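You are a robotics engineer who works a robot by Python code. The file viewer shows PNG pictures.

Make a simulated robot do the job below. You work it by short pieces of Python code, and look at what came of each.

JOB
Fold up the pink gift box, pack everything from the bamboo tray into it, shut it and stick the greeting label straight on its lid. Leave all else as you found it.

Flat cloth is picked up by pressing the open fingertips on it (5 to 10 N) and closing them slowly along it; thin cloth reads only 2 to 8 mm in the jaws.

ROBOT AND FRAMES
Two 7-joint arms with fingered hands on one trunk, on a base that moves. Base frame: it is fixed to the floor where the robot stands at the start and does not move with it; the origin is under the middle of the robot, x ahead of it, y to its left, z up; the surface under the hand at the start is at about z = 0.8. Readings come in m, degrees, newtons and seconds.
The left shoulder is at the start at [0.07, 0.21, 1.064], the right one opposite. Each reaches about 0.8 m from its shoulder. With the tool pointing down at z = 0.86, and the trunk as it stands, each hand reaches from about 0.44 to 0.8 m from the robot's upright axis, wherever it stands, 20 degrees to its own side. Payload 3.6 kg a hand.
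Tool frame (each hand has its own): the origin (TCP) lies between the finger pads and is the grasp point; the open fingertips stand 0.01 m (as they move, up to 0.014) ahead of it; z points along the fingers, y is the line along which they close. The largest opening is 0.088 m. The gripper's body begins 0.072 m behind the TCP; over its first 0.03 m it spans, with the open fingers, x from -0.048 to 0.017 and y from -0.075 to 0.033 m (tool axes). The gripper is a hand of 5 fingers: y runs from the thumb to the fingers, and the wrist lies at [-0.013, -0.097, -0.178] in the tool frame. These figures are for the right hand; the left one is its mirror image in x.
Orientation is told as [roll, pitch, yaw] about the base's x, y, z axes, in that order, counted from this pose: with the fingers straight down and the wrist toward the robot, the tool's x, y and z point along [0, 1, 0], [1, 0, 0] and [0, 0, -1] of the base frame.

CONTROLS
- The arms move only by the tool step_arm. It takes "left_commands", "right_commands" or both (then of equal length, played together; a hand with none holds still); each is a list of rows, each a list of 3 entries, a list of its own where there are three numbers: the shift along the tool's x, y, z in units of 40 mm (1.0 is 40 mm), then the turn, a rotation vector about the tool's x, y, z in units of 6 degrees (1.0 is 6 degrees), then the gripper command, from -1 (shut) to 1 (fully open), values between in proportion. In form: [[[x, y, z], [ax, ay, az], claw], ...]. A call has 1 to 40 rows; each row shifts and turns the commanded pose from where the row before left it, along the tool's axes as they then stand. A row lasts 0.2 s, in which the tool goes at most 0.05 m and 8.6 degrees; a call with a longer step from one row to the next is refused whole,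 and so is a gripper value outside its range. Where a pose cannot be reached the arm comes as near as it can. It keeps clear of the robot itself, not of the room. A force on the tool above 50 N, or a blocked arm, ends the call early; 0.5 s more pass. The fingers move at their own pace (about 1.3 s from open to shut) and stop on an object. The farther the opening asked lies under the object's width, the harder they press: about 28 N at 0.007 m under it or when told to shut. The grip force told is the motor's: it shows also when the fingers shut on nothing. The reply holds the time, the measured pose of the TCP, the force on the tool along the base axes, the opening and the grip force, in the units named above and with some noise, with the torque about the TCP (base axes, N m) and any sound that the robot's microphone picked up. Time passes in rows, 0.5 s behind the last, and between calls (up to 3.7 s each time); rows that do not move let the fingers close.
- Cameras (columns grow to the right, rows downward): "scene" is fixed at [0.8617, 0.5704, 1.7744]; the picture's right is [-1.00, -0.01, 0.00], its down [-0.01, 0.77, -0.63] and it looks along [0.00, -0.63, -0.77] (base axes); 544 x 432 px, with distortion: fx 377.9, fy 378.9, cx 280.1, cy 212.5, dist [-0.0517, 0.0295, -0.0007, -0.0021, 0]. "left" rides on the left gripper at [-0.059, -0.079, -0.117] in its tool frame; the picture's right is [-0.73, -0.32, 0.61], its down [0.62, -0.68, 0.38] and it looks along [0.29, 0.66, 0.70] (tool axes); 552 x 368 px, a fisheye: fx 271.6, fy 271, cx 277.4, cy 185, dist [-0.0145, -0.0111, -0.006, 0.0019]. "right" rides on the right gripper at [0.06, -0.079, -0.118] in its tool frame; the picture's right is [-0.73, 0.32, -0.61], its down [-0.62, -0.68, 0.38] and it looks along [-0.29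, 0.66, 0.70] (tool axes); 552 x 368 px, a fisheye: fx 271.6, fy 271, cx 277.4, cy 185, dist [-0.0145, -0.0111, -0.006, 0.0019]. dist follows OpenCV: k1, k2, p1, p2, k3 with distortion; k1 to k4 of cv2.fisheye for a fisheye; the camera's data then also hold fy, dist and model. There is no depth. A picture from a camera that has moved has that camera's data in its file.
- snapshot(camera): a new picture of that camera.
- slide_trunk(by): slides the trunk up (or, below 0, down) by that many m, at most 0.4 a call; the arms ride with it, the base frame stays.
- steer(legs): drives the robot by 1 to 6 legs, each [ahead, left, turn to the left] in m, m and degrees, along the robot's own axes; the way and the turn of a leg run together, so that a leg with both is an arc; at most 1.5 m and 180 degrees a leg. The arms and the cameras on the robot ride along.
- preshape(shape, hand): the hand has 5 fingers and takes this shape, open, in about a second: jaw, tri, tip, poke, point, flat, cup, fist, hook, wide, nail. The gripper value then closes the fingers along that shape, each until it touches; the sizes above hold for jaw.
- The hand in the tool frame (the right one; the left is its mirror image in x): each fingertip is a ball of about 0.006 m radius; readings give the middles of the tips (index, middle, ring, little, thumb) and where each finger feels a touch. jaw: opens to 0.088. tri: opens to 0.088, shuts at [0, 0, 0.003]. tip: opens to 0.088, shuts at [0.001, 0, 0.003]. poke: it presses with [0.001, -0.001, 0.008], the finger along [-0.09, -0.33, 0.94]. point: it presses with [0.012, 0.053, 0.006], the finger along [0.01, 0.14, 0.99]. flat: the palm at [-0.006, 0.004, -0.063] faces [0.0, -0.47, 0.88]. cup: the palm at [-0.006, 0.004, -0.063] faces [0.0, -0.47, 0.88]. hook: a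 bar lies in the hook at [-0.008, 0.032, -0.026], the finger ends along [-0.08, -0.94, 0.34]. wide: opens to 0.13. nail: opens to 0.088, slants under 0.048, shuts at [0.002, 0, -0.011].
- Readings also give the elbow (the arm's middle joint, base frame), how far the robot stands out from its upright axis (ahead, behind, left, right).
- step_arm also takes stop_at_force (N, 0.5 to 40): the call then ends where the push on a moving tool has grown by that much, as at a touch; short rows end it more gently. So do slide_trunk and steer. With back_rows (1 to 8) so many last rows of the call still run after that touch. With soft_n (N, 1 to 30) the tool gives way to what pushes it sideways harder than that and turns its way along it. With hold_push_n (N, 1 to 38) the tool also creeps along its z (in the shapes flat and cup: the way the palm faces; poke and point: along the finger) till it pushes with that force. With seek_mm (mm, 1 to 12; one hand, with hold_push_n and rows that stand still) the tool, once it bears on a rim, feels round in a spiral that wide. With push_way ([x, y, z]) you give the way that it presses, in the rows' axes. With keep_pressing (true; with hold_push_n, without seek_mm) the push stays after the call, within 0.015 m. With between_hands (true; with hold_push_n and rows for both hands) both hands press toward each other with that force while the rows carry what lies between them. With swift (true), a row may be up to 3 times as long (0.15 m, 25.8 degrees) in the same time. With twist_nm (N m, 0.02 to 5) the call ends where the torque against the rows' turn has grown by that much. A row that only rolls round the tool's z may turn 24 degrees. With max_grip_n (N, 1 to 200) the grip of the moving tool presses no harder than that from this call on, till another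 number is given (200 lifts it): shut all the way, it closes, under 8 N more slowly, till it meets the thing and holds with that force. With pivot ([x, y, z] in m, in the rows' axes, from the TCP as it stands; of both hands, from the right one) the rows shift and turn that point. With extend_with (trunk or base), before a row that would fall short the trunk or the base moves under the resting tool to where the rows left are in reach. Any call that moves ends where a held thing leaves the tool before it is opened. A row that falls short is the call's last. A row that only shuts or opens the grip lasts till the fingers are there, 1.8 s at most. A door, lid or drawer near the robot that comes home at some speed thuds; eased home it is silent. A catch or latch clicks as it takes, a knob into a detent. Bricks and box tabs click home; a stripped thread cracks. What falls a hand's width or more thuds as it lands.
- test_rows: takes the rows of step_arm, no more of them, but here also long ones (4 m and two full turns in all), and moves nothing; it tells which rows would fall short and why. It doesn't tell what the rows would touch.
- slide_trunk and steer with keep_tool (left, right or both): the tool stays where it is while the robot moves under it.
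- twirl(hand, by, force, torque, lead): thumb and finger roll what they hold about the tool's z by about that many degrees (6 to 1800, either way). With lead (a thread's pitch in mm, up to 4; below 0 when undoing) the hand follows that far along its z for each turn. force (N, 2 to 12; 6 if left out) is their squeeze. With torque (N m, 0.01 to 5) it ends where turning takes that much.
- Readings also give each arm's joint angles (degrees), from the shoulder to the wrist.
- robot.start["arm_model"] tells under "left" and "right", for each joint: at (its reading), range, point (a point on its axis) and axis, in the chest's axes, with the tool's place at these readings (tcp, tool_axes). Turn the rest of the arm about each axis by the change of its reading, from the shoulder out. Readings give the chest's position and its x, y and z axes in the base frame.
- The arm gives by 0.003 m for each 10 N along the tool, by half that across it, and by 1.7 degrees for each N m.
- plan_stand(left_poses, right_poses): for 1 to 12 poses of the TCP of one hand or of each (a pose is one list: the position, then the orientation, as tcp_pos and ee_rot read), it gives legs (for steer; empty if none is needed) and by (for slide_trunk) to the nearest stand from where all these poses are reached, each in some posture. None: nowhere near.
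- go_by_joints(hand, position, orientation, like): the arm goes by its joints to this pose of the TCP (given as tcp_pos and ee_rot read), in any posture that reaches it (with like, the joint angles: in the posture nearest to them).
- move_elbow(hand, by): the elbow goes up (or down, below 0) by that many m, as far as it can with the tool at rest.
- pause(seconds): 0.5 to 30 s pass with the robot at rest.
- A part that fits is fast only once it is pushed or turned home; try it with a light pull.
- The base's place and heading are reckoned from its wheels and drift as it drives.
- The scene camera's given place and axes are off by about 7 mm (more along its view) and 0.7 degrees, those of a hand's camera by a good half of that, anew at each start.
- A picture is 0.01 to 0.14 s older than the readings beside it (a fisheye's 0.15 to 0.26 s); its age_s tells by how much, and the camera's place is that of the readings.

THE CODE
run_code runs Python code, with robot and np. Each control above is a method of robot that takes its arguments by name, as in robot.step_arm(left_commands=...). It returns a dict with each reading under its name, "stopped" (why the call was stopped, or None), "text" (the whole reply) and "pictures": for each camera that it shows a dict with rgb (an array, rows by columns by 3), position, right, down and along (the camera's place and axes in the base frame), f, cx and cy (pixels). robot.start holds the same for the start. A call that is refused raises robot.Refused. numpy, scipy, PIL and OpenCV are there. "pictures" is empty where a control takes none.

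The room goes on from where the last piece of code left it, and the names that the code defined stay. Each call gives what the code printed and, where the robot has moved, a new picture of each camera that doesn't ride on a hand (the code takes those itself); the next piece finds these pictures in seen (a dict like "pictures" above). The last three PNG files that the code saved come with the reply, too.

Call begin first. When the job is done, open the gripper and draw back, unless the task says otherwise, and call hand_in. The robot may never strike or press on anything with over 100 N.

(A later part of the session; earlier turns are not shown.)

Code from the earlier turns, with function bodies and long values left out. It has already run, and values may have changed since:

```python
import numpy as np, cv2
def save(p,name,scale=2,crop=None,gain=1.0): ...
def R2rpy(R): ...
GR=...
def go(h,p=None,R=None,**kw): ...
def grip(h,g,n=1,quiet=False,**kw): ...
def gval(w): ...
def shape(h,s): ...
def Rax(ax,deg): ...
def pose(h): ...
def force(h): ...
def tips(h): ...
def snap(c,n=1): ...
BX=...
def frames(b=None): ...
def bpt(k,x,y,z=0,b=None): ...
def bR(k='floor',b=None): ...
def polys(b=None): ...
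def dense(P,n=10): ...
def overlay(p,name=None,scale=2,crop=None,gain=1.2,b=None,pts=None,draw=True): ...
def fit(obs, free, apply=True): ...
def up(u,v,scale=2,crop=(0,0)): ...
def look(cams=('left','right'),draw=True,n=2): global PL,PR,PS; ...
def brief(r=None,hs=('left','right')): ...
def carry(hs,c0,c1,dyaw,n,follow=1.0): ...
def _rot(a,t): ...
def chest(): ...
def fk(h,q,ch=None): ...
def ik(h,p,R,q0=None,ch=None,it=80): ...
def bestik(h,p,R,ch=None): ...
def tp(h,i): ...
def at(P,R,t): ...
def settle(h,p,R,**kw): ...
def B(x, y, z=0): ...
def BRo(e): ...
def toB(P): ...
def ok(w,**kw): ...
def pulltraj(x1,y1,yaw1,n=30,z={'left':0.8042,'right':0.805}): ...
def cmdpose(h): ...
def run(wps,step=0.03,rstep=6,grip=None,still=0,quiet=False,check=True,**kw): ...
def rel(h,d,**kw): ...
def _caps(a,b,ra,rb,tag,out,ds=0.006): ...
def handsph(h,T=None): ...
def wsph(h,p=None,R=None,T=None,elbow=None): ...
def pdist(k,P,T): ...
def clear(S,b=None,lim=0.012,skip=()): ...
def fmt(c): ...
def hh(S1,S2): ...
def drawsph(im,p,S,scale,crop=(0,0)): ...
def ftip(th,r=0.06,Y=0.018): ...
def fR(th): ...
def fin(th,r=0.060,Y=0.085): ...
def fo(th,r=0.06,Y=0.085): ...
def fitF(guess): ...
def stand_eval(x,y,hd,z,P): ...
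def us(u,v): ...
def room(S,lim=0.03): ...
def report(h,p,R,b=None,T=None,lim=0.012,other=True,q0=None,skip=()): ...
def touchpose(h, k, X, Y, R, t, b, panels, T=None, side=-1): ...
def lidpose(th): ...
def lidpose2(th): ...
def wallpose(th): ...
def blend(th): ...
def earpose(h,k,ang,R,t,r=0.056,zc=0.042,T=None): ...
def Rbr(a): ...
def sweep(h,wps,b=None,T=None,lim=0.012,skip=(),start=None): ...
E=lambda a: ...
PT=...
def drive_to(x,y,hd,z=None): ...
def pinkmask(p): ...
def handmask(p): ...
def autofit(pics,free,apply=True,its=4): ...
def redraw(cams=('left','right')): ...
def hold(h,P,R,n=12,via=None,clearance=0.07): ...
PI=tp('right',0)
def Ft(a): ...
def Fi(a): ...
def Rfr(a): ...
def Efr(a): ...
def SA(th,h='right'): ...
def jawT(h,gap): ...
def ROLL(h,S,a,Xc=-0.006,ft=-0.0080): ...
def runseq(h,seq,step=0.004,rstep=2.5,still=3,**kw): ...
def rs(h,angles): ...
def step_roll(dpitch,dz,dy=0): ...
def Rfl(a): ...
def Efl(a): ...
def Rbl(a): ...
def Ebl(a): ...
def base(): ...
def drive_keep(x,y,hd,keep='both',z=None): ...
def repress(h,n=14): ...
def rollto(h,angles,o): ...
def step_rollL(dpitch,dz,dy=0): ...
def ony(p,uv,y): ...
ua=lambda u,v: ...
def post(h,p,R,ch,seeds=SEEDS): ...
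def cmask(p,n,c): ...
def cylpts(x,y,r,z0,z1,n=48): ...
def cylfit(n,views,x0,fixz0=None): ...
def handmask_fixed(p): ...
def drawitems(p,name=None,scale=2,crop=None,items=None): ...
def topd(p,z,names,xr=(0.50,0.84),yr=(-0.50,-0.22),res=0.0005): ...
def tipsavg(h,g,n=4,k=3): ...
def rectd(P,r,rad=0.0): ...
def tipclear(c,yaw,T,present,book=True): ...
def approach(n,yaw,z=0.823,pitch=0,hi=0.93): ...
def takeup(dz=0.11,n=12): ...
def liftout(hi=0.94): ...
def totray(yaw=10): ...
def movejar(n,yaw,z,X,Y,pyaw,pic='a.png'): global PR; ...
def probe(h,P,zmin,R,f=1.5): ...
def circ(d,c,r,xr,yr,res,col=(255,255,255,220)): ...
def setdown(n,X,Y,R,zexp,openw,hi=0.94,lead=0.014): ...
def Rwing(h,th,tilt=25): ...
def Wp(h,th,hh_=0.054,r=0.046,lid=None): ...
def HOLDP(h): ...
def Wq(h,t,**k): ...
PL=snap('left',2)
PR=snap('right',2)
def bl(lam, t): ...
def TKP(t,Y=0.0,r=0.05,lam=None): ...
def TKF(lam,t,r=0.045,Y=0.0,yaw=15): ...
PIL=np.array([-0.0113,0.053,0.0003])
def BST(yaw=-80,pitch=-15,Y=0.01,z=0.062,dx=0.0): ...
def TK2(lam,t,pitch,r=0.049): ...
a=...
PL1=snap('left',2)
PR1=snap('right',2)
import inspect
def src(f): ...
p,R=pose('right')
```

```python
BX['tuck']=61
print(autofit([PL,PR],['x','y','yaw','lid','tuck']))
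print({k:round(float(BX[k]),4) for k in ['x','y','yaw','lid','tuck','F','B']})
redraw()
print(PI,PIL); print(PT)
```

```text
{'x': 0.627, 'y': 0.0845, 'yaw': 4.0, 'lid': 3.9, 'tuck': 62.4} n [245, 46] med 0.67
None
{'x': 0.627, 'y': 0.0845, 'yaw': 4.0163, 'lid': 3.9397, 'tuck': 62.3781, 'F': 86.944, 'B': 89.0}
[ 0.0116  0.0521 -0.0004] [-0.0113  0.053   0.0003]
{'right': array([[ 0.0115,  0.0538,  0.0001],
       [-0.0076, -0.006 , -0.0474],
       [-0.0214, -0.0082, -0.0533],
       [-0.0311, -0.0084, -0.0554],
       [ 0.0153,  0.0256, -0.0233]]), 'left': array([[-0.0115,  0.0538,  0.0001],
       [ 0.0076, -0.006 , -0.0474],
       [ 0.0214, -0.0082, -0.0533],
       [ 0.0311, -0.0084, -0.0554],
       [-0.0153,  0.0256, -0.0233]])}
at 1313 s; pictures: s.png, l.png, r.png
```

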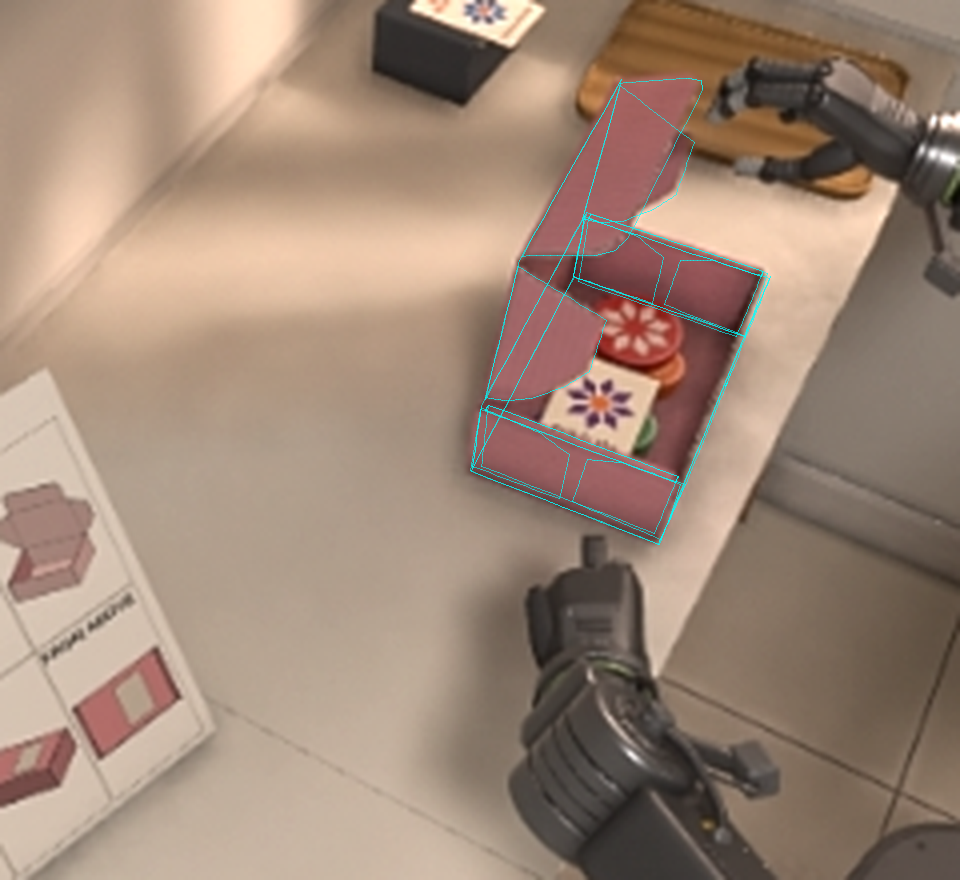

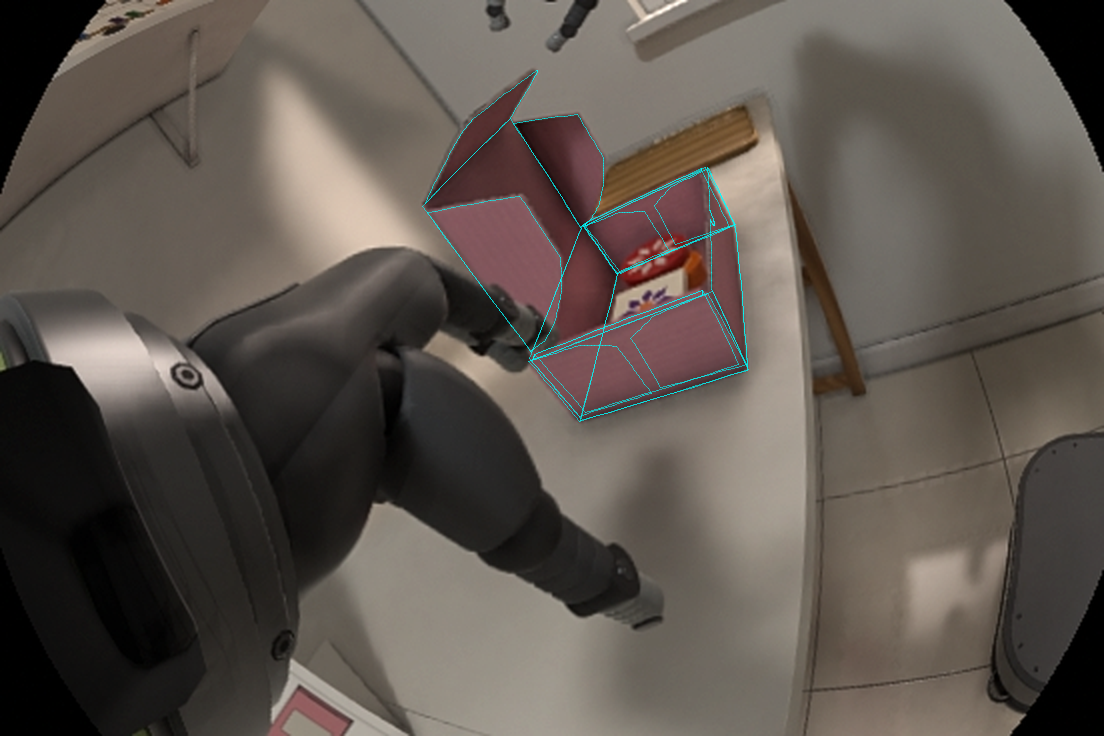

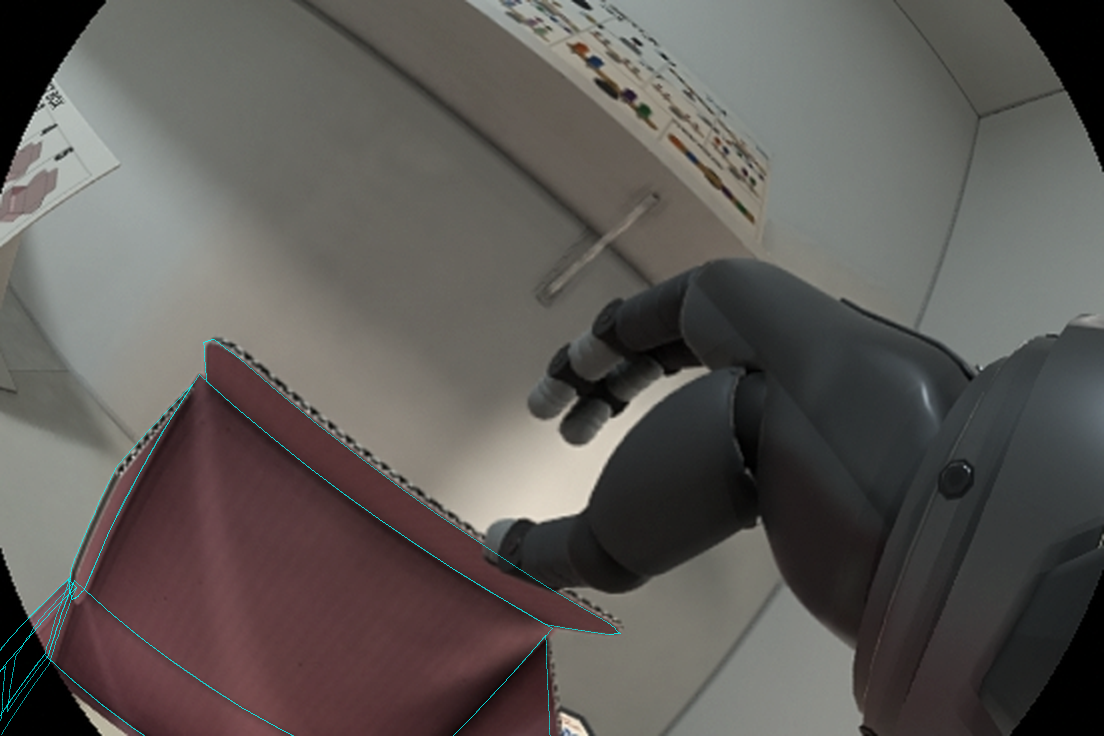

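```python
for lam,t in [(3,62.4),(15,66),(30,70),(45,74),(56,85),(61,100),(66,103)]:
    p,R,b=TKF(lam,t); print(lam,t,np.round(p,3),np.round(R2rpy(R),0),end=' ')
    report('right',p,R,b,PT['right'],lim=0.015)
for yaw,pitch in [(-102,-20),(-95,-20),(-102,-35),(-110,-30),(-90,-35),(-100,-45)]:
    p,R=BST(yaw,pitch,0.0,0.062); print(yaw,pitch,np.round(p,3),end=' ')
    report('left',p,R,bl(45,74),PT['left'],lim=0.02)
for lam in [56,61,66,72,80]:
    for t in [95,100,105]:
        b=bl(lam,t); P=toB(bpt('tuck',0.382,0,0,b)); print(lam,t,np.round(P,4),end=' | ')
    print()
print(toB(bpt('F',-0.157,0.05,0)))
```

```text
3 62.4 [0.616 0.059 1.052] [-0. -6. 19.] ik  25 | tuck/index:1 tuck/thumb:8 tuck/middle:15 | thumb-middle:308
15 66 [0.58  0.057 1.033] [  0. -10.  19.] ik  25 | tuck/index:1 tuck/thumb:14 | index-index:297
30 70 [0.541 0.054 0.999] [ -0. -14.  19.] ik  23 | tuck/index:0 | index-index:287
45 74 [0.513 0.052 0.956] [  0. -18.  19.] ik  15 | tuck/index:-0 | index-index:286
56 85 [0.507 0.053 0.91 ] [  0. -28.  19.] ik  14 | tuck/index:-0 | index-index:290
61 100 [0.517 0.055 0.882] [  0. -38.  19.] ik  19 | tuck/index:-1 | index-index:295
66 103 [0.519 0.056 0.865] [  0. -42.  19.] ik  22 | tuck/index:-1 | index-index:299
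-102 -20 [0.732 0.138 0.844] ik -14 | B/index:-0 lid/index:0 B/thumb:2 lid/thumb:3 | arm-camera:123
-95 -20 [0.726 0.14  0.844] ik  21 | B/thumb:-2 B/index:-1 lid/index:-0 lid/thumb:0 | arm-camera:193
-102 -35 [0.731 0.132 0.832] ik -25 | B/index:-0 lid/index:2 B/thumb:3 lid/thumb:10 B/palm:18 lid/palm:18 | arm-camera:183
-110 -30 [0.737 0.132 0.836] ik -55 | B/index:-1 lid/index:2 B/thumb:8 lid/thumb:11 | arm-camera:146
-90 -35 [0.722 0.135 0.832] ik  25 | B/thumb:-5 B/index:-1 lid/index:-1 lid/thumb:-1 Wl/thumb:2 Bl/thumb:6 B/palm:7 lid/palm:7 Sl/palm:7 Wl/palm:7 Il/thumb:7 Tl/thumb:7 Bl/palm:8 Sl/thumb:8 Tl/palm:10 Il/palm:10 Sl/wrist:15 B/wrist:17 B/middle:17 lid/middle:17 Tl/wrist:17 Bl/wrist:17 | arm-camera:218
-100 -45 [0.729 0.127 0.825] ik -31 | B/index:-0 B/thumb:2 lid/index:3 lid/palm:12 B/palm:12 lid/thumb:15 | arm-camera:150
56 95 [-0.0814 -0.      0.1026] | 56 100 [-0.0758 -0.      0.0998] | 56 105 [-0.0699 -0.      0.0975] | 
61 95 [-0.0827 -0.      0.0884] | 61 100 [-0.0769 -0.      0.0861] | 61 105 [-0.0709  0.      0.0843] | 
66 95 [-0.0829 -0.      0.0741] | 66 100 [-0.0768 -0.      0.0724] | 66 105 [-0.0707 -0.      0.0711] | 
72 95 [-0.0813 -0.      0.0571] | 72 100 [-0.0752 -0.      0.056 ] | 72 105 [-0.0689  0.      0.0554] | 
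80 95 [-0.0766 -0.      0.0348] | 80 100 [-0.0703  0.      0.0346] | 80 105 [-0.064  -0.      0.0348] | 
[-0.0832  0.05    0.0799]
at 1313 s; pictures: none, as the robot has not moved
```

```python
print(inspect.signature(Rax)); print(np.round(Rax([0,1,0],90),2))
def BS2(yaw=-85,pitch=-20,lean=15,Y=0.0,z=0.060,dx=0.0):
    R=Rax(bR()[:,1],lean)@BRo([0,pitch,yaw]); return at(B(0.079+0.0014+0.0062+dx,Y,z),R,PIL)
for yaw,pitch,lean in [(-85,-20,15),(-85,-20,25),(-75,-20,25),(-90,-25,15),(-80,-30,25),(-90,-20,20),(-70,-10,20),(-60,-10,25)]:
    p,R=BS2(yaw,pitch,lean); print(yaw,pitch,lean,np.round(p,3),np.round(R2rpy(R)),end=' ')
    report('left',p,R,bl(45,74),PT['left'],lim=0.015)
```

```text
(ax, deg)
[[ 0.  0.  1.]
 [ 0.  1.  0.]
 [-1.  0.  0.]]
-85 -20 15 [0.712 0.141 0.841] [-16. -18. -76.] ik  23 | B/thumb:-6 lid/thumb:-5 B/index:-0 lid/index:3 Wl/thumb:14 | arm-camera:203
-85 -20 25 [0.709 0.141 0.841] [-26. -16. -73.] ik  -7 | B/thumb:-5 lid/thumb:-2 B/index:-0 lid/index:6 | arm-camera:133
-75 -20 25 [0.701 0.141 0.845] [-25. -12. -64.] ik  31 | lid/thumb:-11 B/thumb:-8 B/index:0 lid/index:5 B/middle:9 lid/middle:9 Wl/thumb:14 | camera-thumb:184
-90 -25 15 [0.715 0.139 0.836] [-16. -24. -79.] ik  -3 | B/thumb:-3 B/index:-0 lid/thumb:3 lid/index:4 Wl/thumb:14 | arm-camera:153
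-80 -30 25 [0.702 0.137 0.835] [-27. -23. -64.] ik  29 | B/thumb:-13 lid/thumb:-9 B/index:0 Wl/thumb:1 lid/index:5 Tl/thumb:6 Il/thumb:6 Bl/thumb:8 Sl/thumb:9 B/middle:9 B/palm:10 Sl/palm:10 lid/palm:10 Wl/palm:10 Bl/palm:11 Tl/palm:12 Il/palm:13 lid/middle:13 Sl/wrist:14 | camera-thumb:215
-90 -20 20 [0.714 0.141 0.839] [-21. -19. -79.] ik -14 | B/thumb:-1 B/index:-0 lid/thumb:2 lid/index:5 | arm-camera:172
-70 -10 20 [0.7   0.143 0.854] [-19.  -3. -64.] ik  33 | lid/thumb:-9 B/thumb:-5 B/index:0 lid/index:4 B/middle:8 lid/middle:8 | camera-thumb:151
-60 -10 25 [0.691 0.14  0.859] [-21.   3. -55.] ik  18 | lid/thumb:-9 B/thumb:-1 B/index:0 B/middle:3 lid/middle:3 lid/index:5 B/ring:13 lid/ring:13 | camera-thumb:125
at 1313 s; pictures: none, as the robot has not moved
```

```python
for Y in [0.0,0.01,0.03]:
  for yaw in [-93,-96]:
    p,R=BST(yaw,-20,Y,0.054,0.002); print(Y,yaw,np.round(p,3),end=' ')
    report('left',p,R,bl(45,74),PT['left'],lim=0.015)
p,R,b=TKF(3,62.4,Y=0.012)
pre=p+np.array([-0.01,0,0.03])
pc,Rc=pose('right')
mid=(np.array([0.57,0.065,1.13]),BRo([0,-25,10]))
sweep('right',[mid],BX,None,lim=0.03)
sweep('right',[(pre,R),(p,R)],BX,PT['right'],lim=0.02,start=mid)
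```

```text
0.0 -93 [0.726 0.141 0.836] ik  24 | B/thumb:-1 B/index:1 lid/index:2 lid/thumb:5 | arm-camera:200
0.0 -96 [0.728 0.14  0.836] ik  15 | B/thumb:1 B/index:2 lid/index:3 lid/thumb:8 | arm-camera:164
0.01 -93 [0.725 0.151 0.836] ik  24 | B/thumb:-1 B/index:1 lid/index:2 lid/thumb:5 Wl/thumb:11 | arm-camera:209
0.01 -96 [0.728 0.15  0.836] ik  16 | B/thumb:1 B/index:2 lid/index:3 lid/thumb:8 | arm-camera:181
0.03 -93 [0.724 0.171 0.836] ik  24 | B/thumb:-1 B/index:1 lid/index:2 lid/thumb:5 Bl/thumb:5 Sl/thumb:6 Wl/thumb:6 Il/thumb:9 Tl/thumb:9 | palm-thumb:224
0.03 -96 [0.726 0.17  0.836] ik  17 | B/thumb:1 B/index:2 lid/index:3 lid/thumb:8 Bl/thumb:10 Wl/thumb:11 Sl/thumb:11 Il/thumb:13 Tl/thumb:13 | arm-camera:205
sweep ik 9 |  | camera-index:271
sweep ik 19 | tuck/index:1 tuck/thumb:8 tuck/middle:15 tuck/ring:18 | index-middle:297
at 1313 s; pictures: none, as the robot has not moved
```

```python
run({'right':[mid]})
shape('right','point'); shape('left','point')
print(GR)
p,R,b=TKF(3,62.4,Y=0.012)
sweep('right',[(p+np.array([-0.005,0,0.012]),R)],BX,PT['right'],lim=0.02)
run({'right':[(p+np.array([-0.01,0,0.035]),R),(p+np.array([-0.004,0,0.010]),R)]},step=0.015)
look()
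```

```text
R [0.5701 0.0654 1.1298] [  0.2 -24.9  14.1] F [ 0.5 -0.1 -0.4] gap 0.0339 gf 0.1 elb [ 0.28 -0.24  1.2 ]
{'left': 1.0, 'right': 1.0}
sweep ik 20 | tuck/index:10 | thumb-index:294
  R [0.6095 0.0719 1.0611] [ 0.5 -6.1 18.9] F [-0.3 -0.3  0.3] gap 0.0 gf 0.1 elb [ 0.32 -0.2   1.18]
at 1322 s; pictures: scene, s.png, l.png, r.png
```

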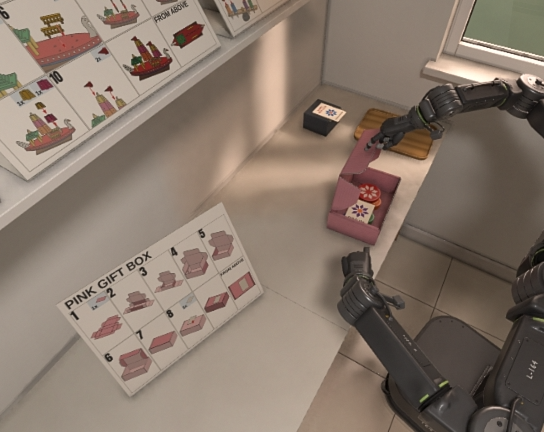

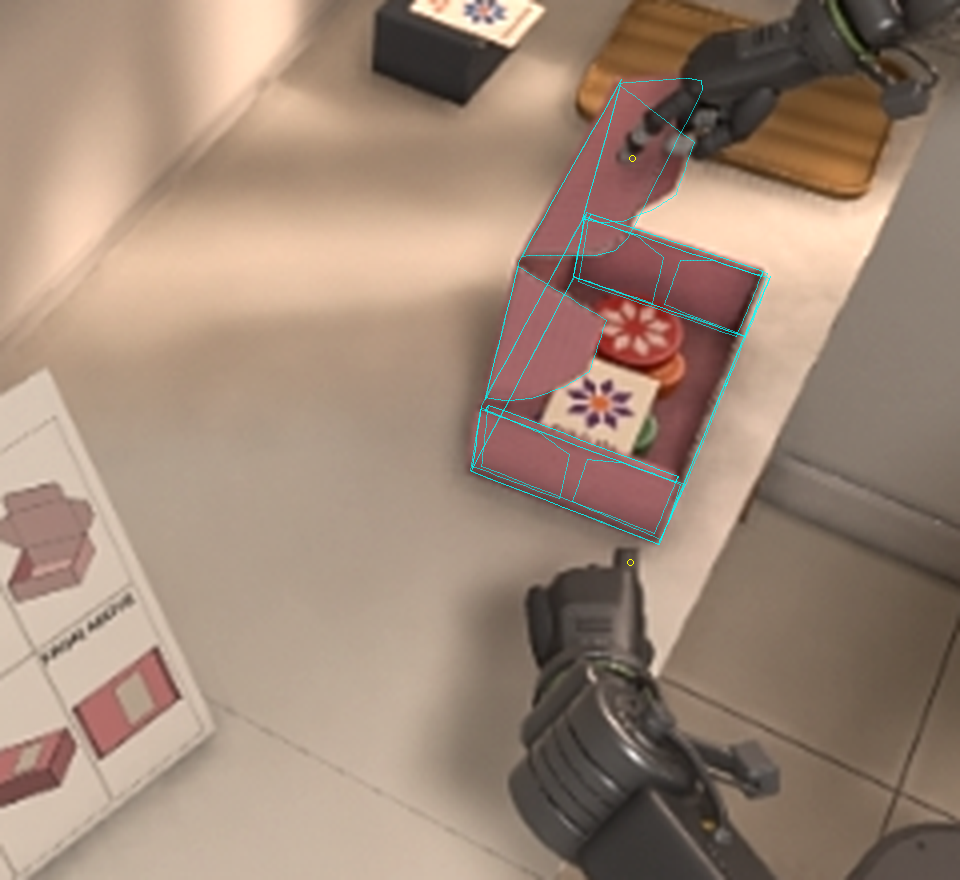

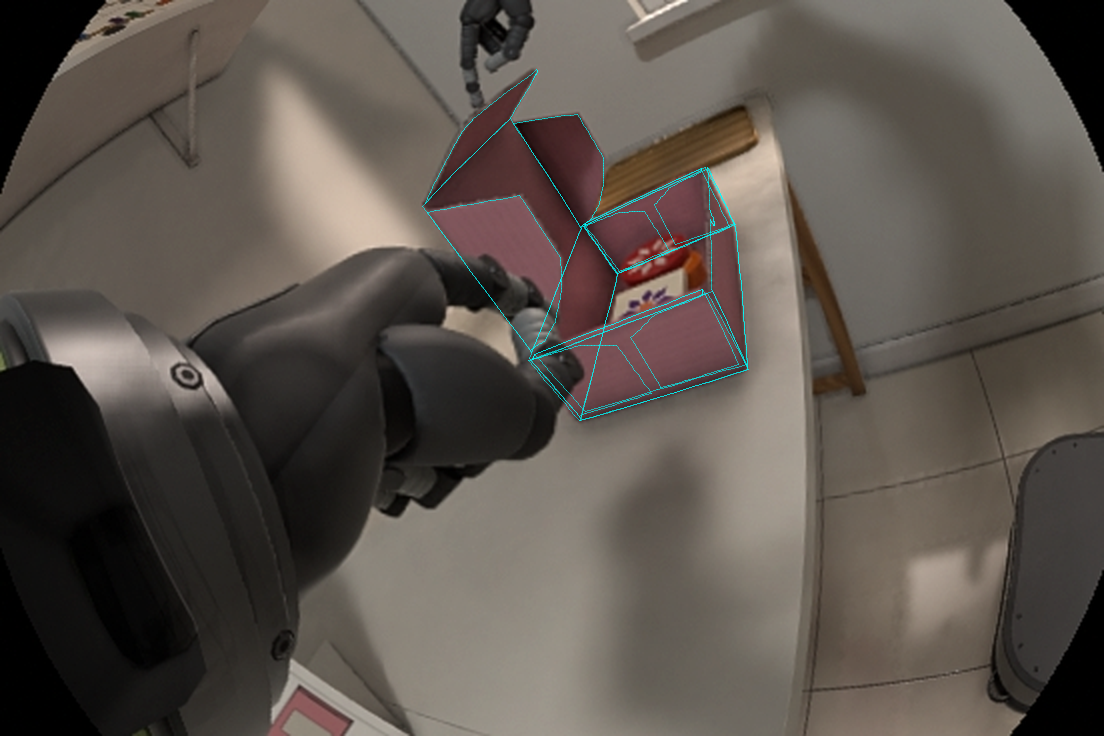

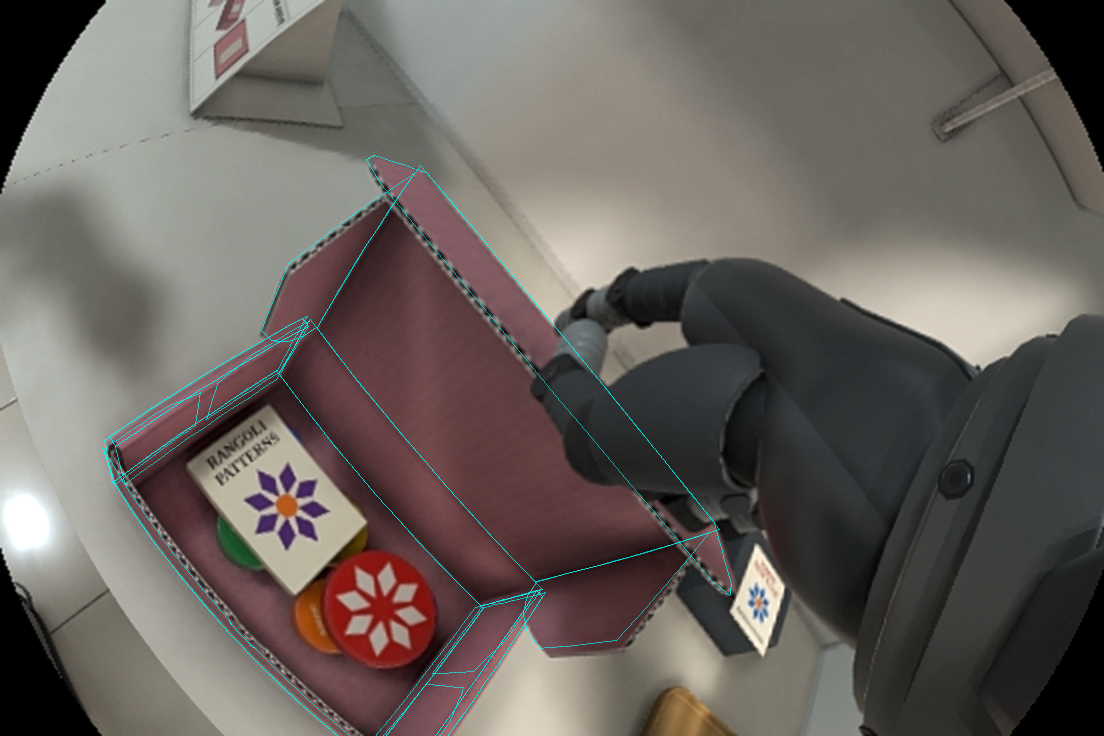

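```python
W=[TKF(l,t,Y=0.012)[:2] for l,t in [(3,62.4),(9,64),(15,66),(22,68),(30,70)]]
run({'right':W},step=0.008,still=3,stop_at_force=9)
BX.update(bl(30,70))
look()
```

```text
R [0.5399 0.0674 1.0005] [  0.2 -13.4  19.2] F [ 1.1 -0.7  1.3] gap 0.0807 gf 0.0 elb [ 0.28 -0.25  1.14]
  * right_mean force: [0.33, -0.6, 1.58]
  * right_touch: [[0.0108, 0.0527, 0.0045], -, -, -, -]
at 1327 s; pictures: scene, s.png, l.png, r.png
```

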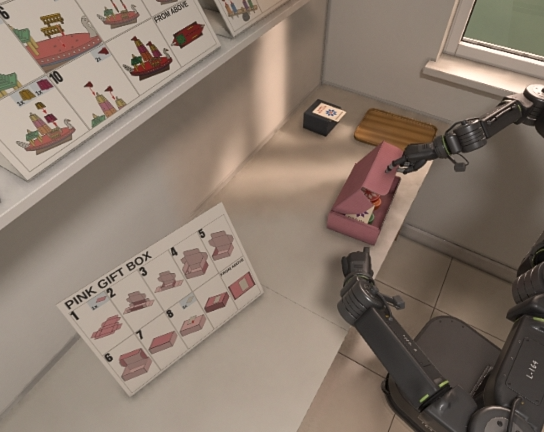

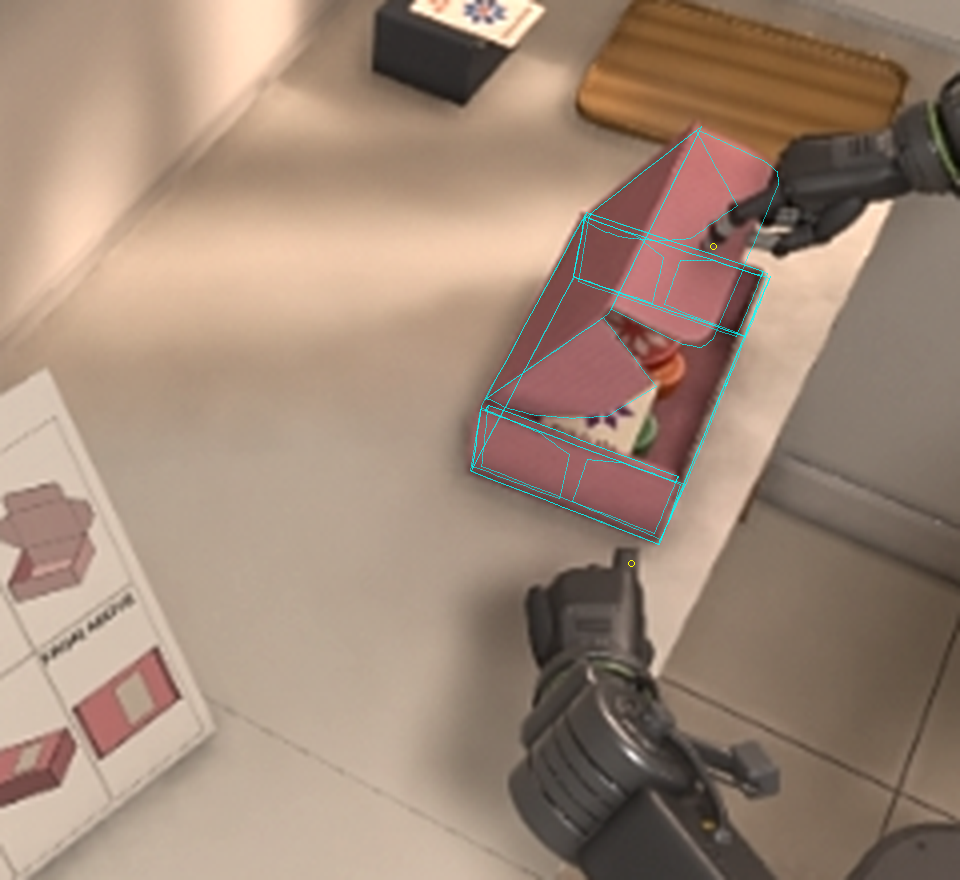

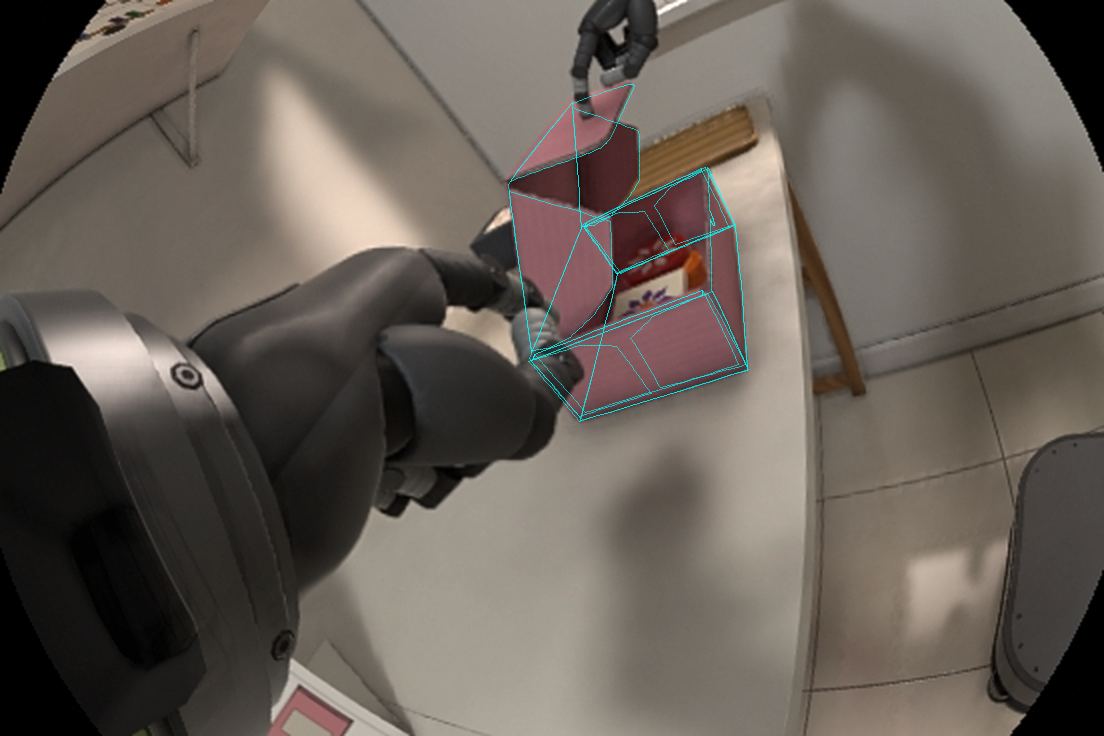

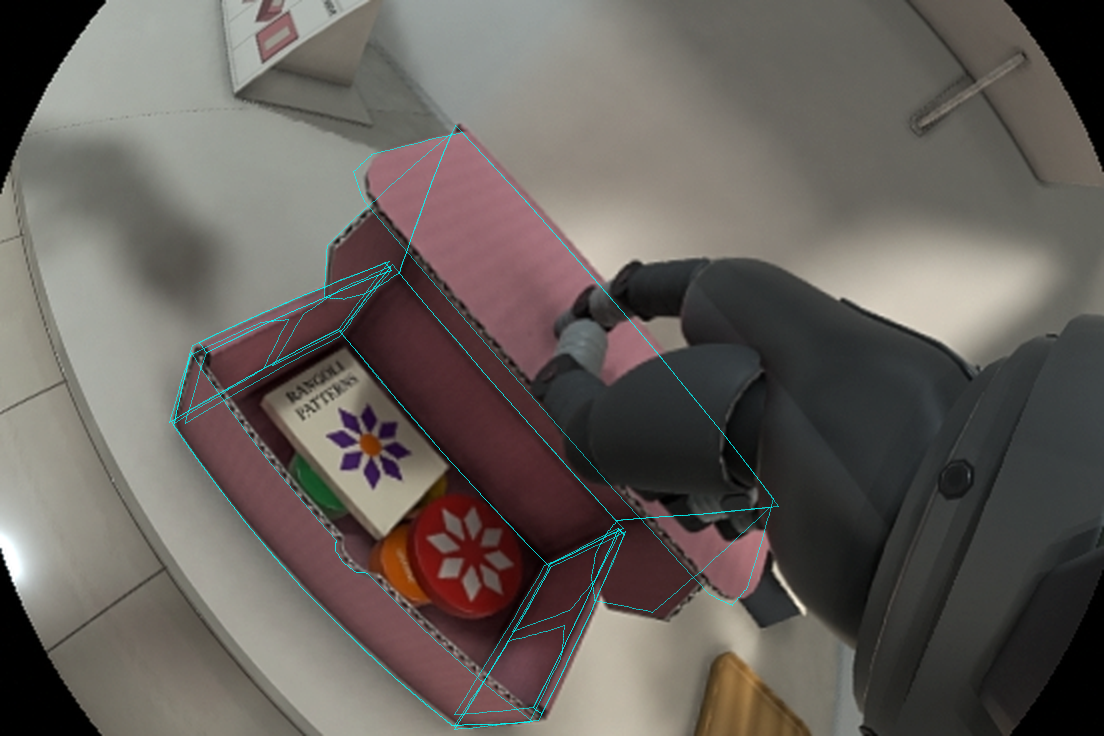

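```python
W=[TKF(l,t,Y=0.012)[:2] for l,t in [(36,72),(42,74),(47,76)]]
run({'right':W},step=0.006,still=3,stop_at_force=7)
BX.update(bl(47,76))
look(draw=False)
print(autofit([PL,PR],['x','y','yaw','lid','tuck']))
redraw()
```

```text
R [0.5108 0.0661 0.9504] [  0.4 -19.5  19.1] F [-1.9 -0.5  2.6] gap 0.0807 gf 0.1 elb [ 0.26 -0.27  1.1 ]
  * right_mean force: [-1.5, 0.81, 2.51]
  * right_touch: [[0.0086, 0.0562, 0.0054], -, -, -, -]
{'x': 0.6276, 'y': 0.0832, 'yaw': 4.5, 'lid': 47.8, 'tuck': 75.5} n [207, 152] med 0.5
None
at 1331 s; pictures: scene, s.png, l.png, r.png
```

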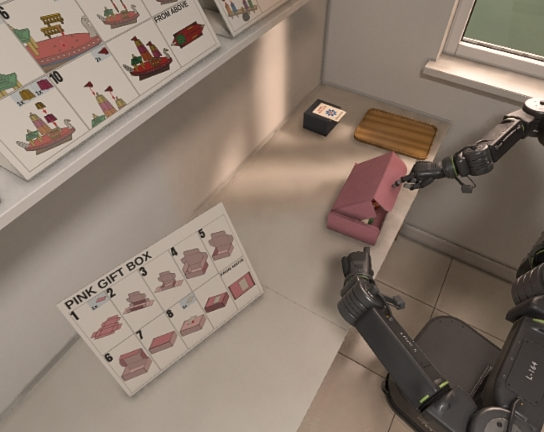

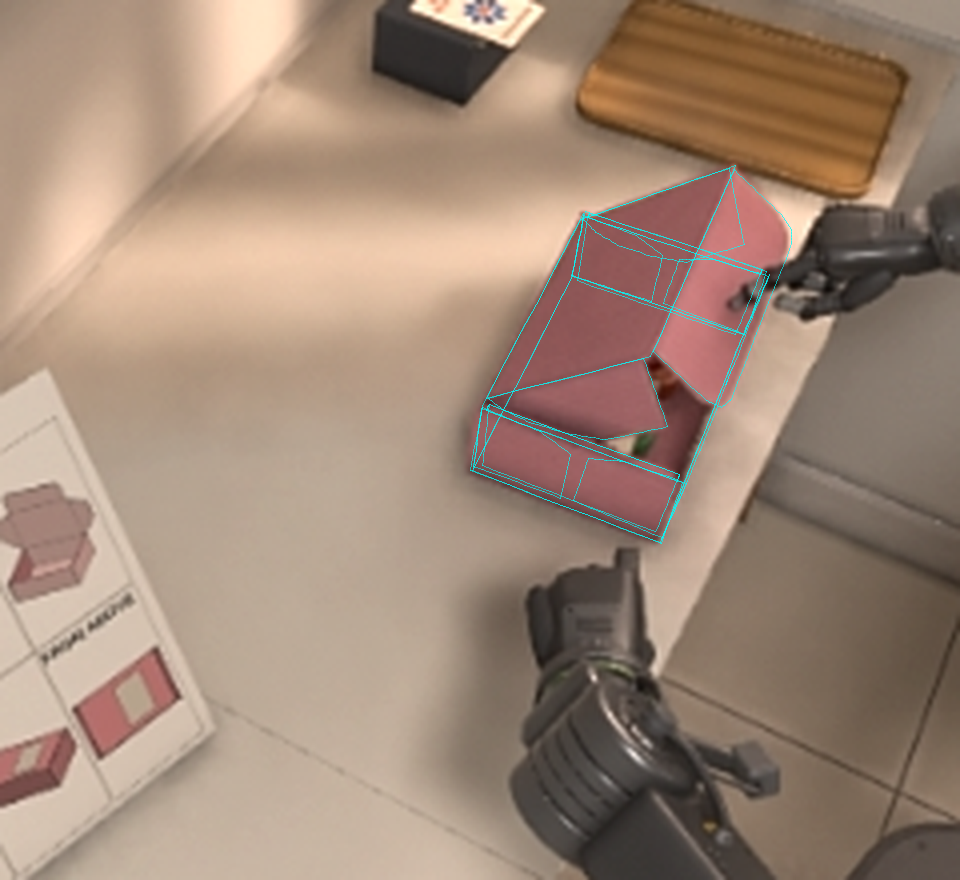

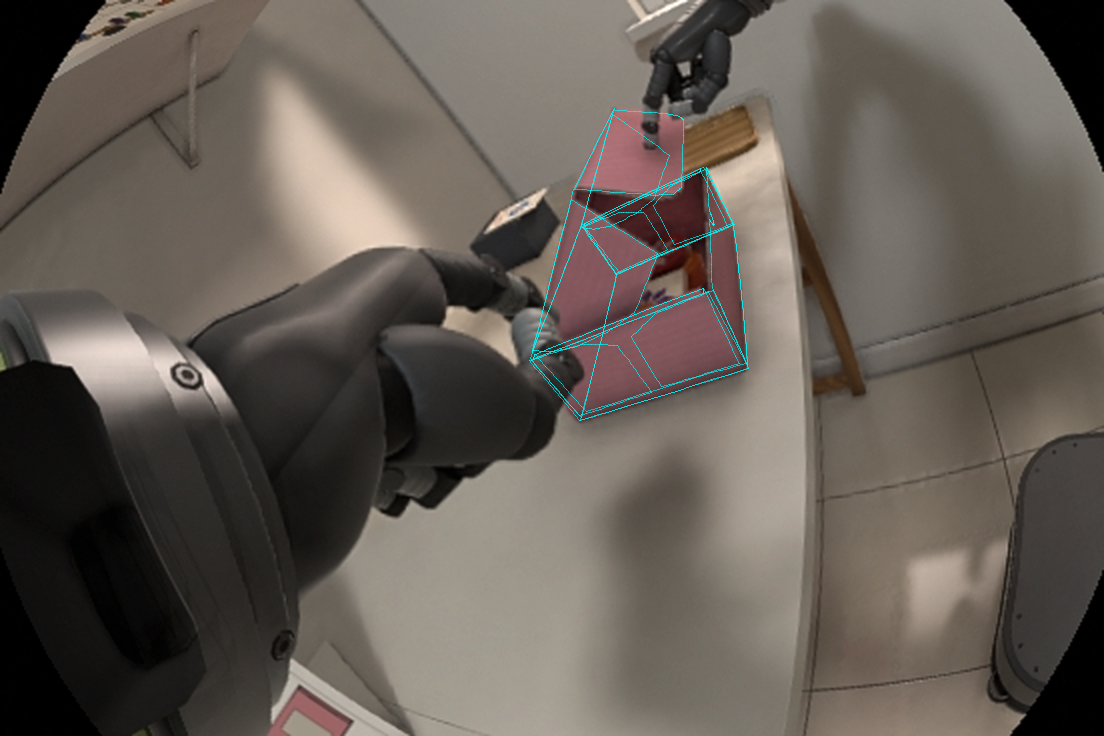

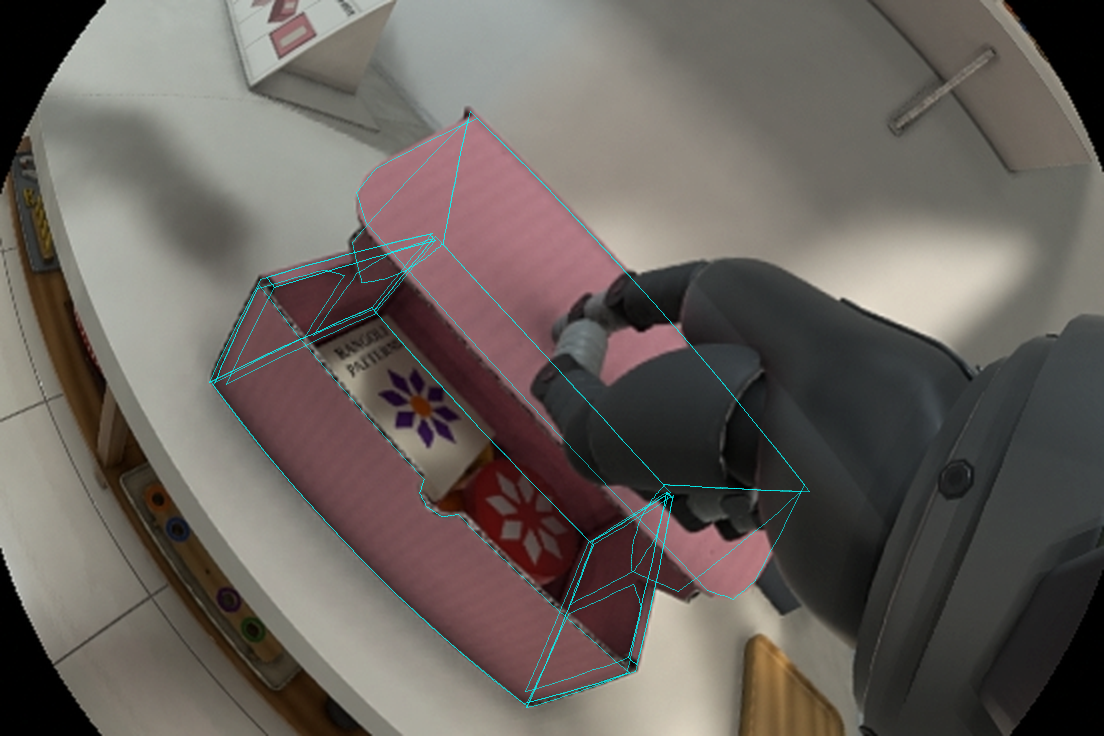

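```python
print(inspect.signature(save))
save(PR,'a.png',scale=6,crop=(270,215,400,345),gain=1.8)
save(PL,'b.png',scale=6,crop=(270,40,400,170),gain=1.8)
```

```text
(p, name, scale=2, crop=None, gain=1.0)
at 1331 s; pictures: a.png, b.png
```

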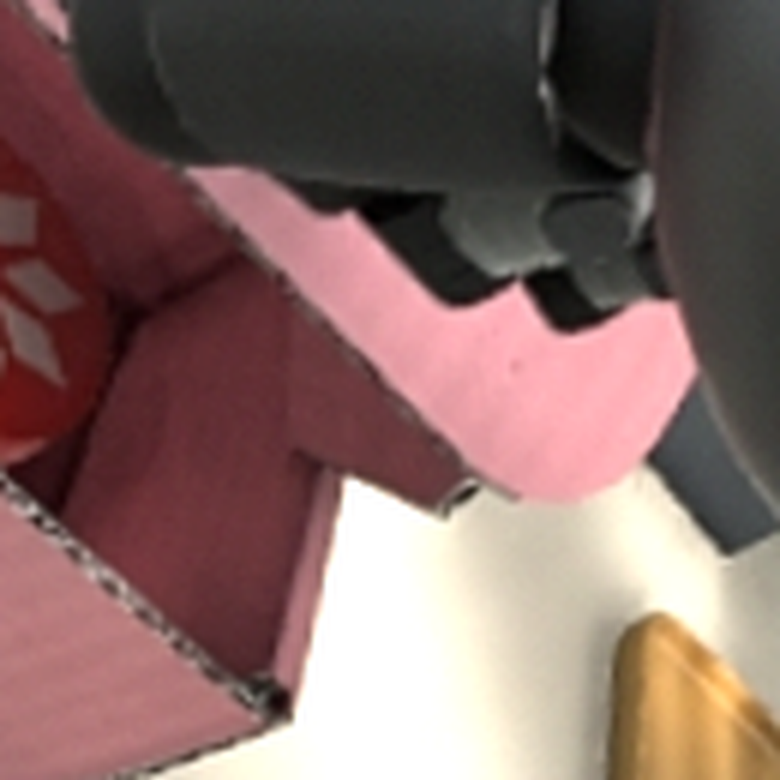

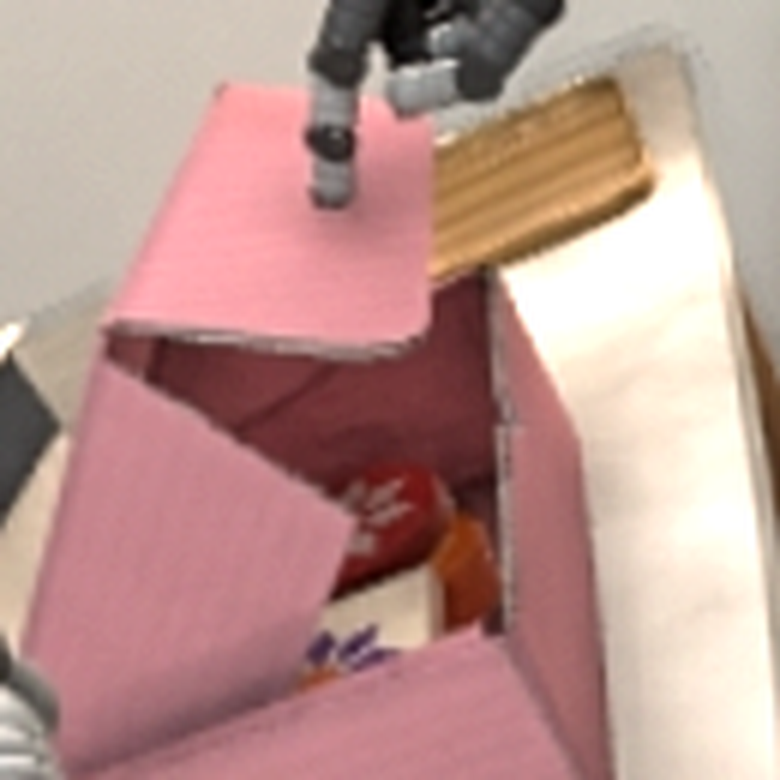

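```python
pB,RB=BST(-95,-20,0.0,0.054,0.002)
ex=bR()[:,0]; ey=bR()[:,1]
WL=[(np.array([0.66,0.36,0.96]),BRo([0,-20,-80])),(pB+ex*0.025+ey*0.10+[0,0,0.06],BRo([0,-20,-90])),(pB+ex*0.018+[0,0,0.02],BRo([0,-20,-93])),(pB+ex*0.008,RB)]
sweep('left',WL,BX,PT['left'],lim=0.03)
print(ok({'left':WL}))
```

```text
sweep ik 9 | card/wrist:-6 card/arm:5 B/thumb:8 B/index:10 lid/index:11 lid/thumb:13 B/palm:24 lid/palm:24 Wl/thumb:25 | index-index:179
True
at 1331 s; pictures: scene
```

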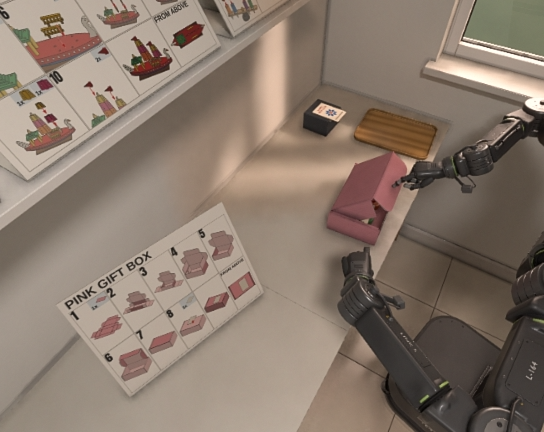

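```python
WL=[(np.array([0.62,0.31,0.98]),BRo([0,-20,-72])),(np.array([0.735,0.20,0.95]),BRo([0,-20,-82])),(pB+ex*0.025+ey*0.01+[0,0,0.06],BRo([0,-20,-88])),(pB+ex*0.016+[0,0,0.02],BRo([0,-20,-92])),(pB+ex*0.008,RB)]
w=sweep('left',WL,BX,PT['left'],lim=0.03)
for p_,R_ in WL: report('left',p_,R_,BX,PT['left'],lim=0.03)
print(ok({'left':WL}))
```

```text
sweep ik 9 | B/thumb:8 B/index:10 lid/index:11 lid/thumb:13 B/palm:24 lid/palm:24 Wl/thumb:25 | index-index:160
ik  33 |  | index-index:175
ik  35 |  | index-index:180
ik  25 |  | thumb-index:183
ik  19 | B/thumb:18 lid/thumb:18 B/index:20 lid/index:20 | index-index:180
ik   9 | B/thumb:8 B/index:10 lid/index:11 lid/thumb:13 B/palm:24 lid/palm:24 Wl/thumb:25 | index-index:179
True
at 1331 s; pictures: scene
```

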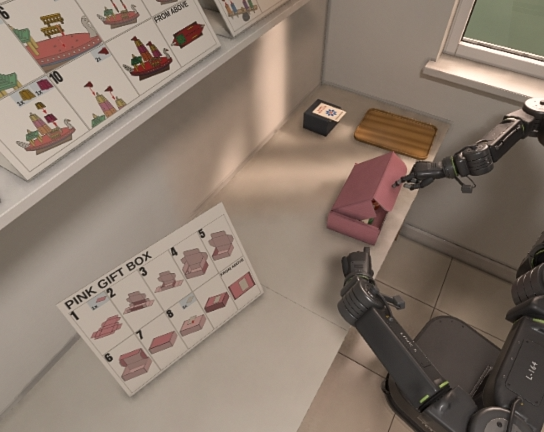

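```python
pB,RB=BST(-93,-20,0.0,0.054,0.003)
WL[-1]=(pB+ex*0.008,RB)
run({'left':WL[:3]},step=0.025)
run({'left':WL[3:]},step=0.008,still=2,stop_at_force=3)
print(pose('right')[0],force('right'))
look()
```

```text
L [0.7525 0.1505 0.8942] [ -0.2 -20.  -83.2] F [-0.2 -0.4  0.1] gap 0.0805 gf 0.0 elb [0.48 0.42 1.08]
  * right_touch: [[0.0096, 0.059, 0.0041], -, -, -, -]
  L [0.7355 0.1406 0.8339] [ -0.1 -20.  -88.3] F [ 0.  -0.2 -0.4] gap 0.0805 gf 0.1 elb [0.47 0.38 1.05]
  * left_mean force: [-0.06, -0.4, -0.01]
  * right_touch: [[0.0093, 0.0583, 0.0041], -, -, -, -]
[0.5101 0.0641 0.9484] [-1.9124  0.5124  1.7   ]
at 1339 s; pictures: scene, s.png, l.png, r.png
```

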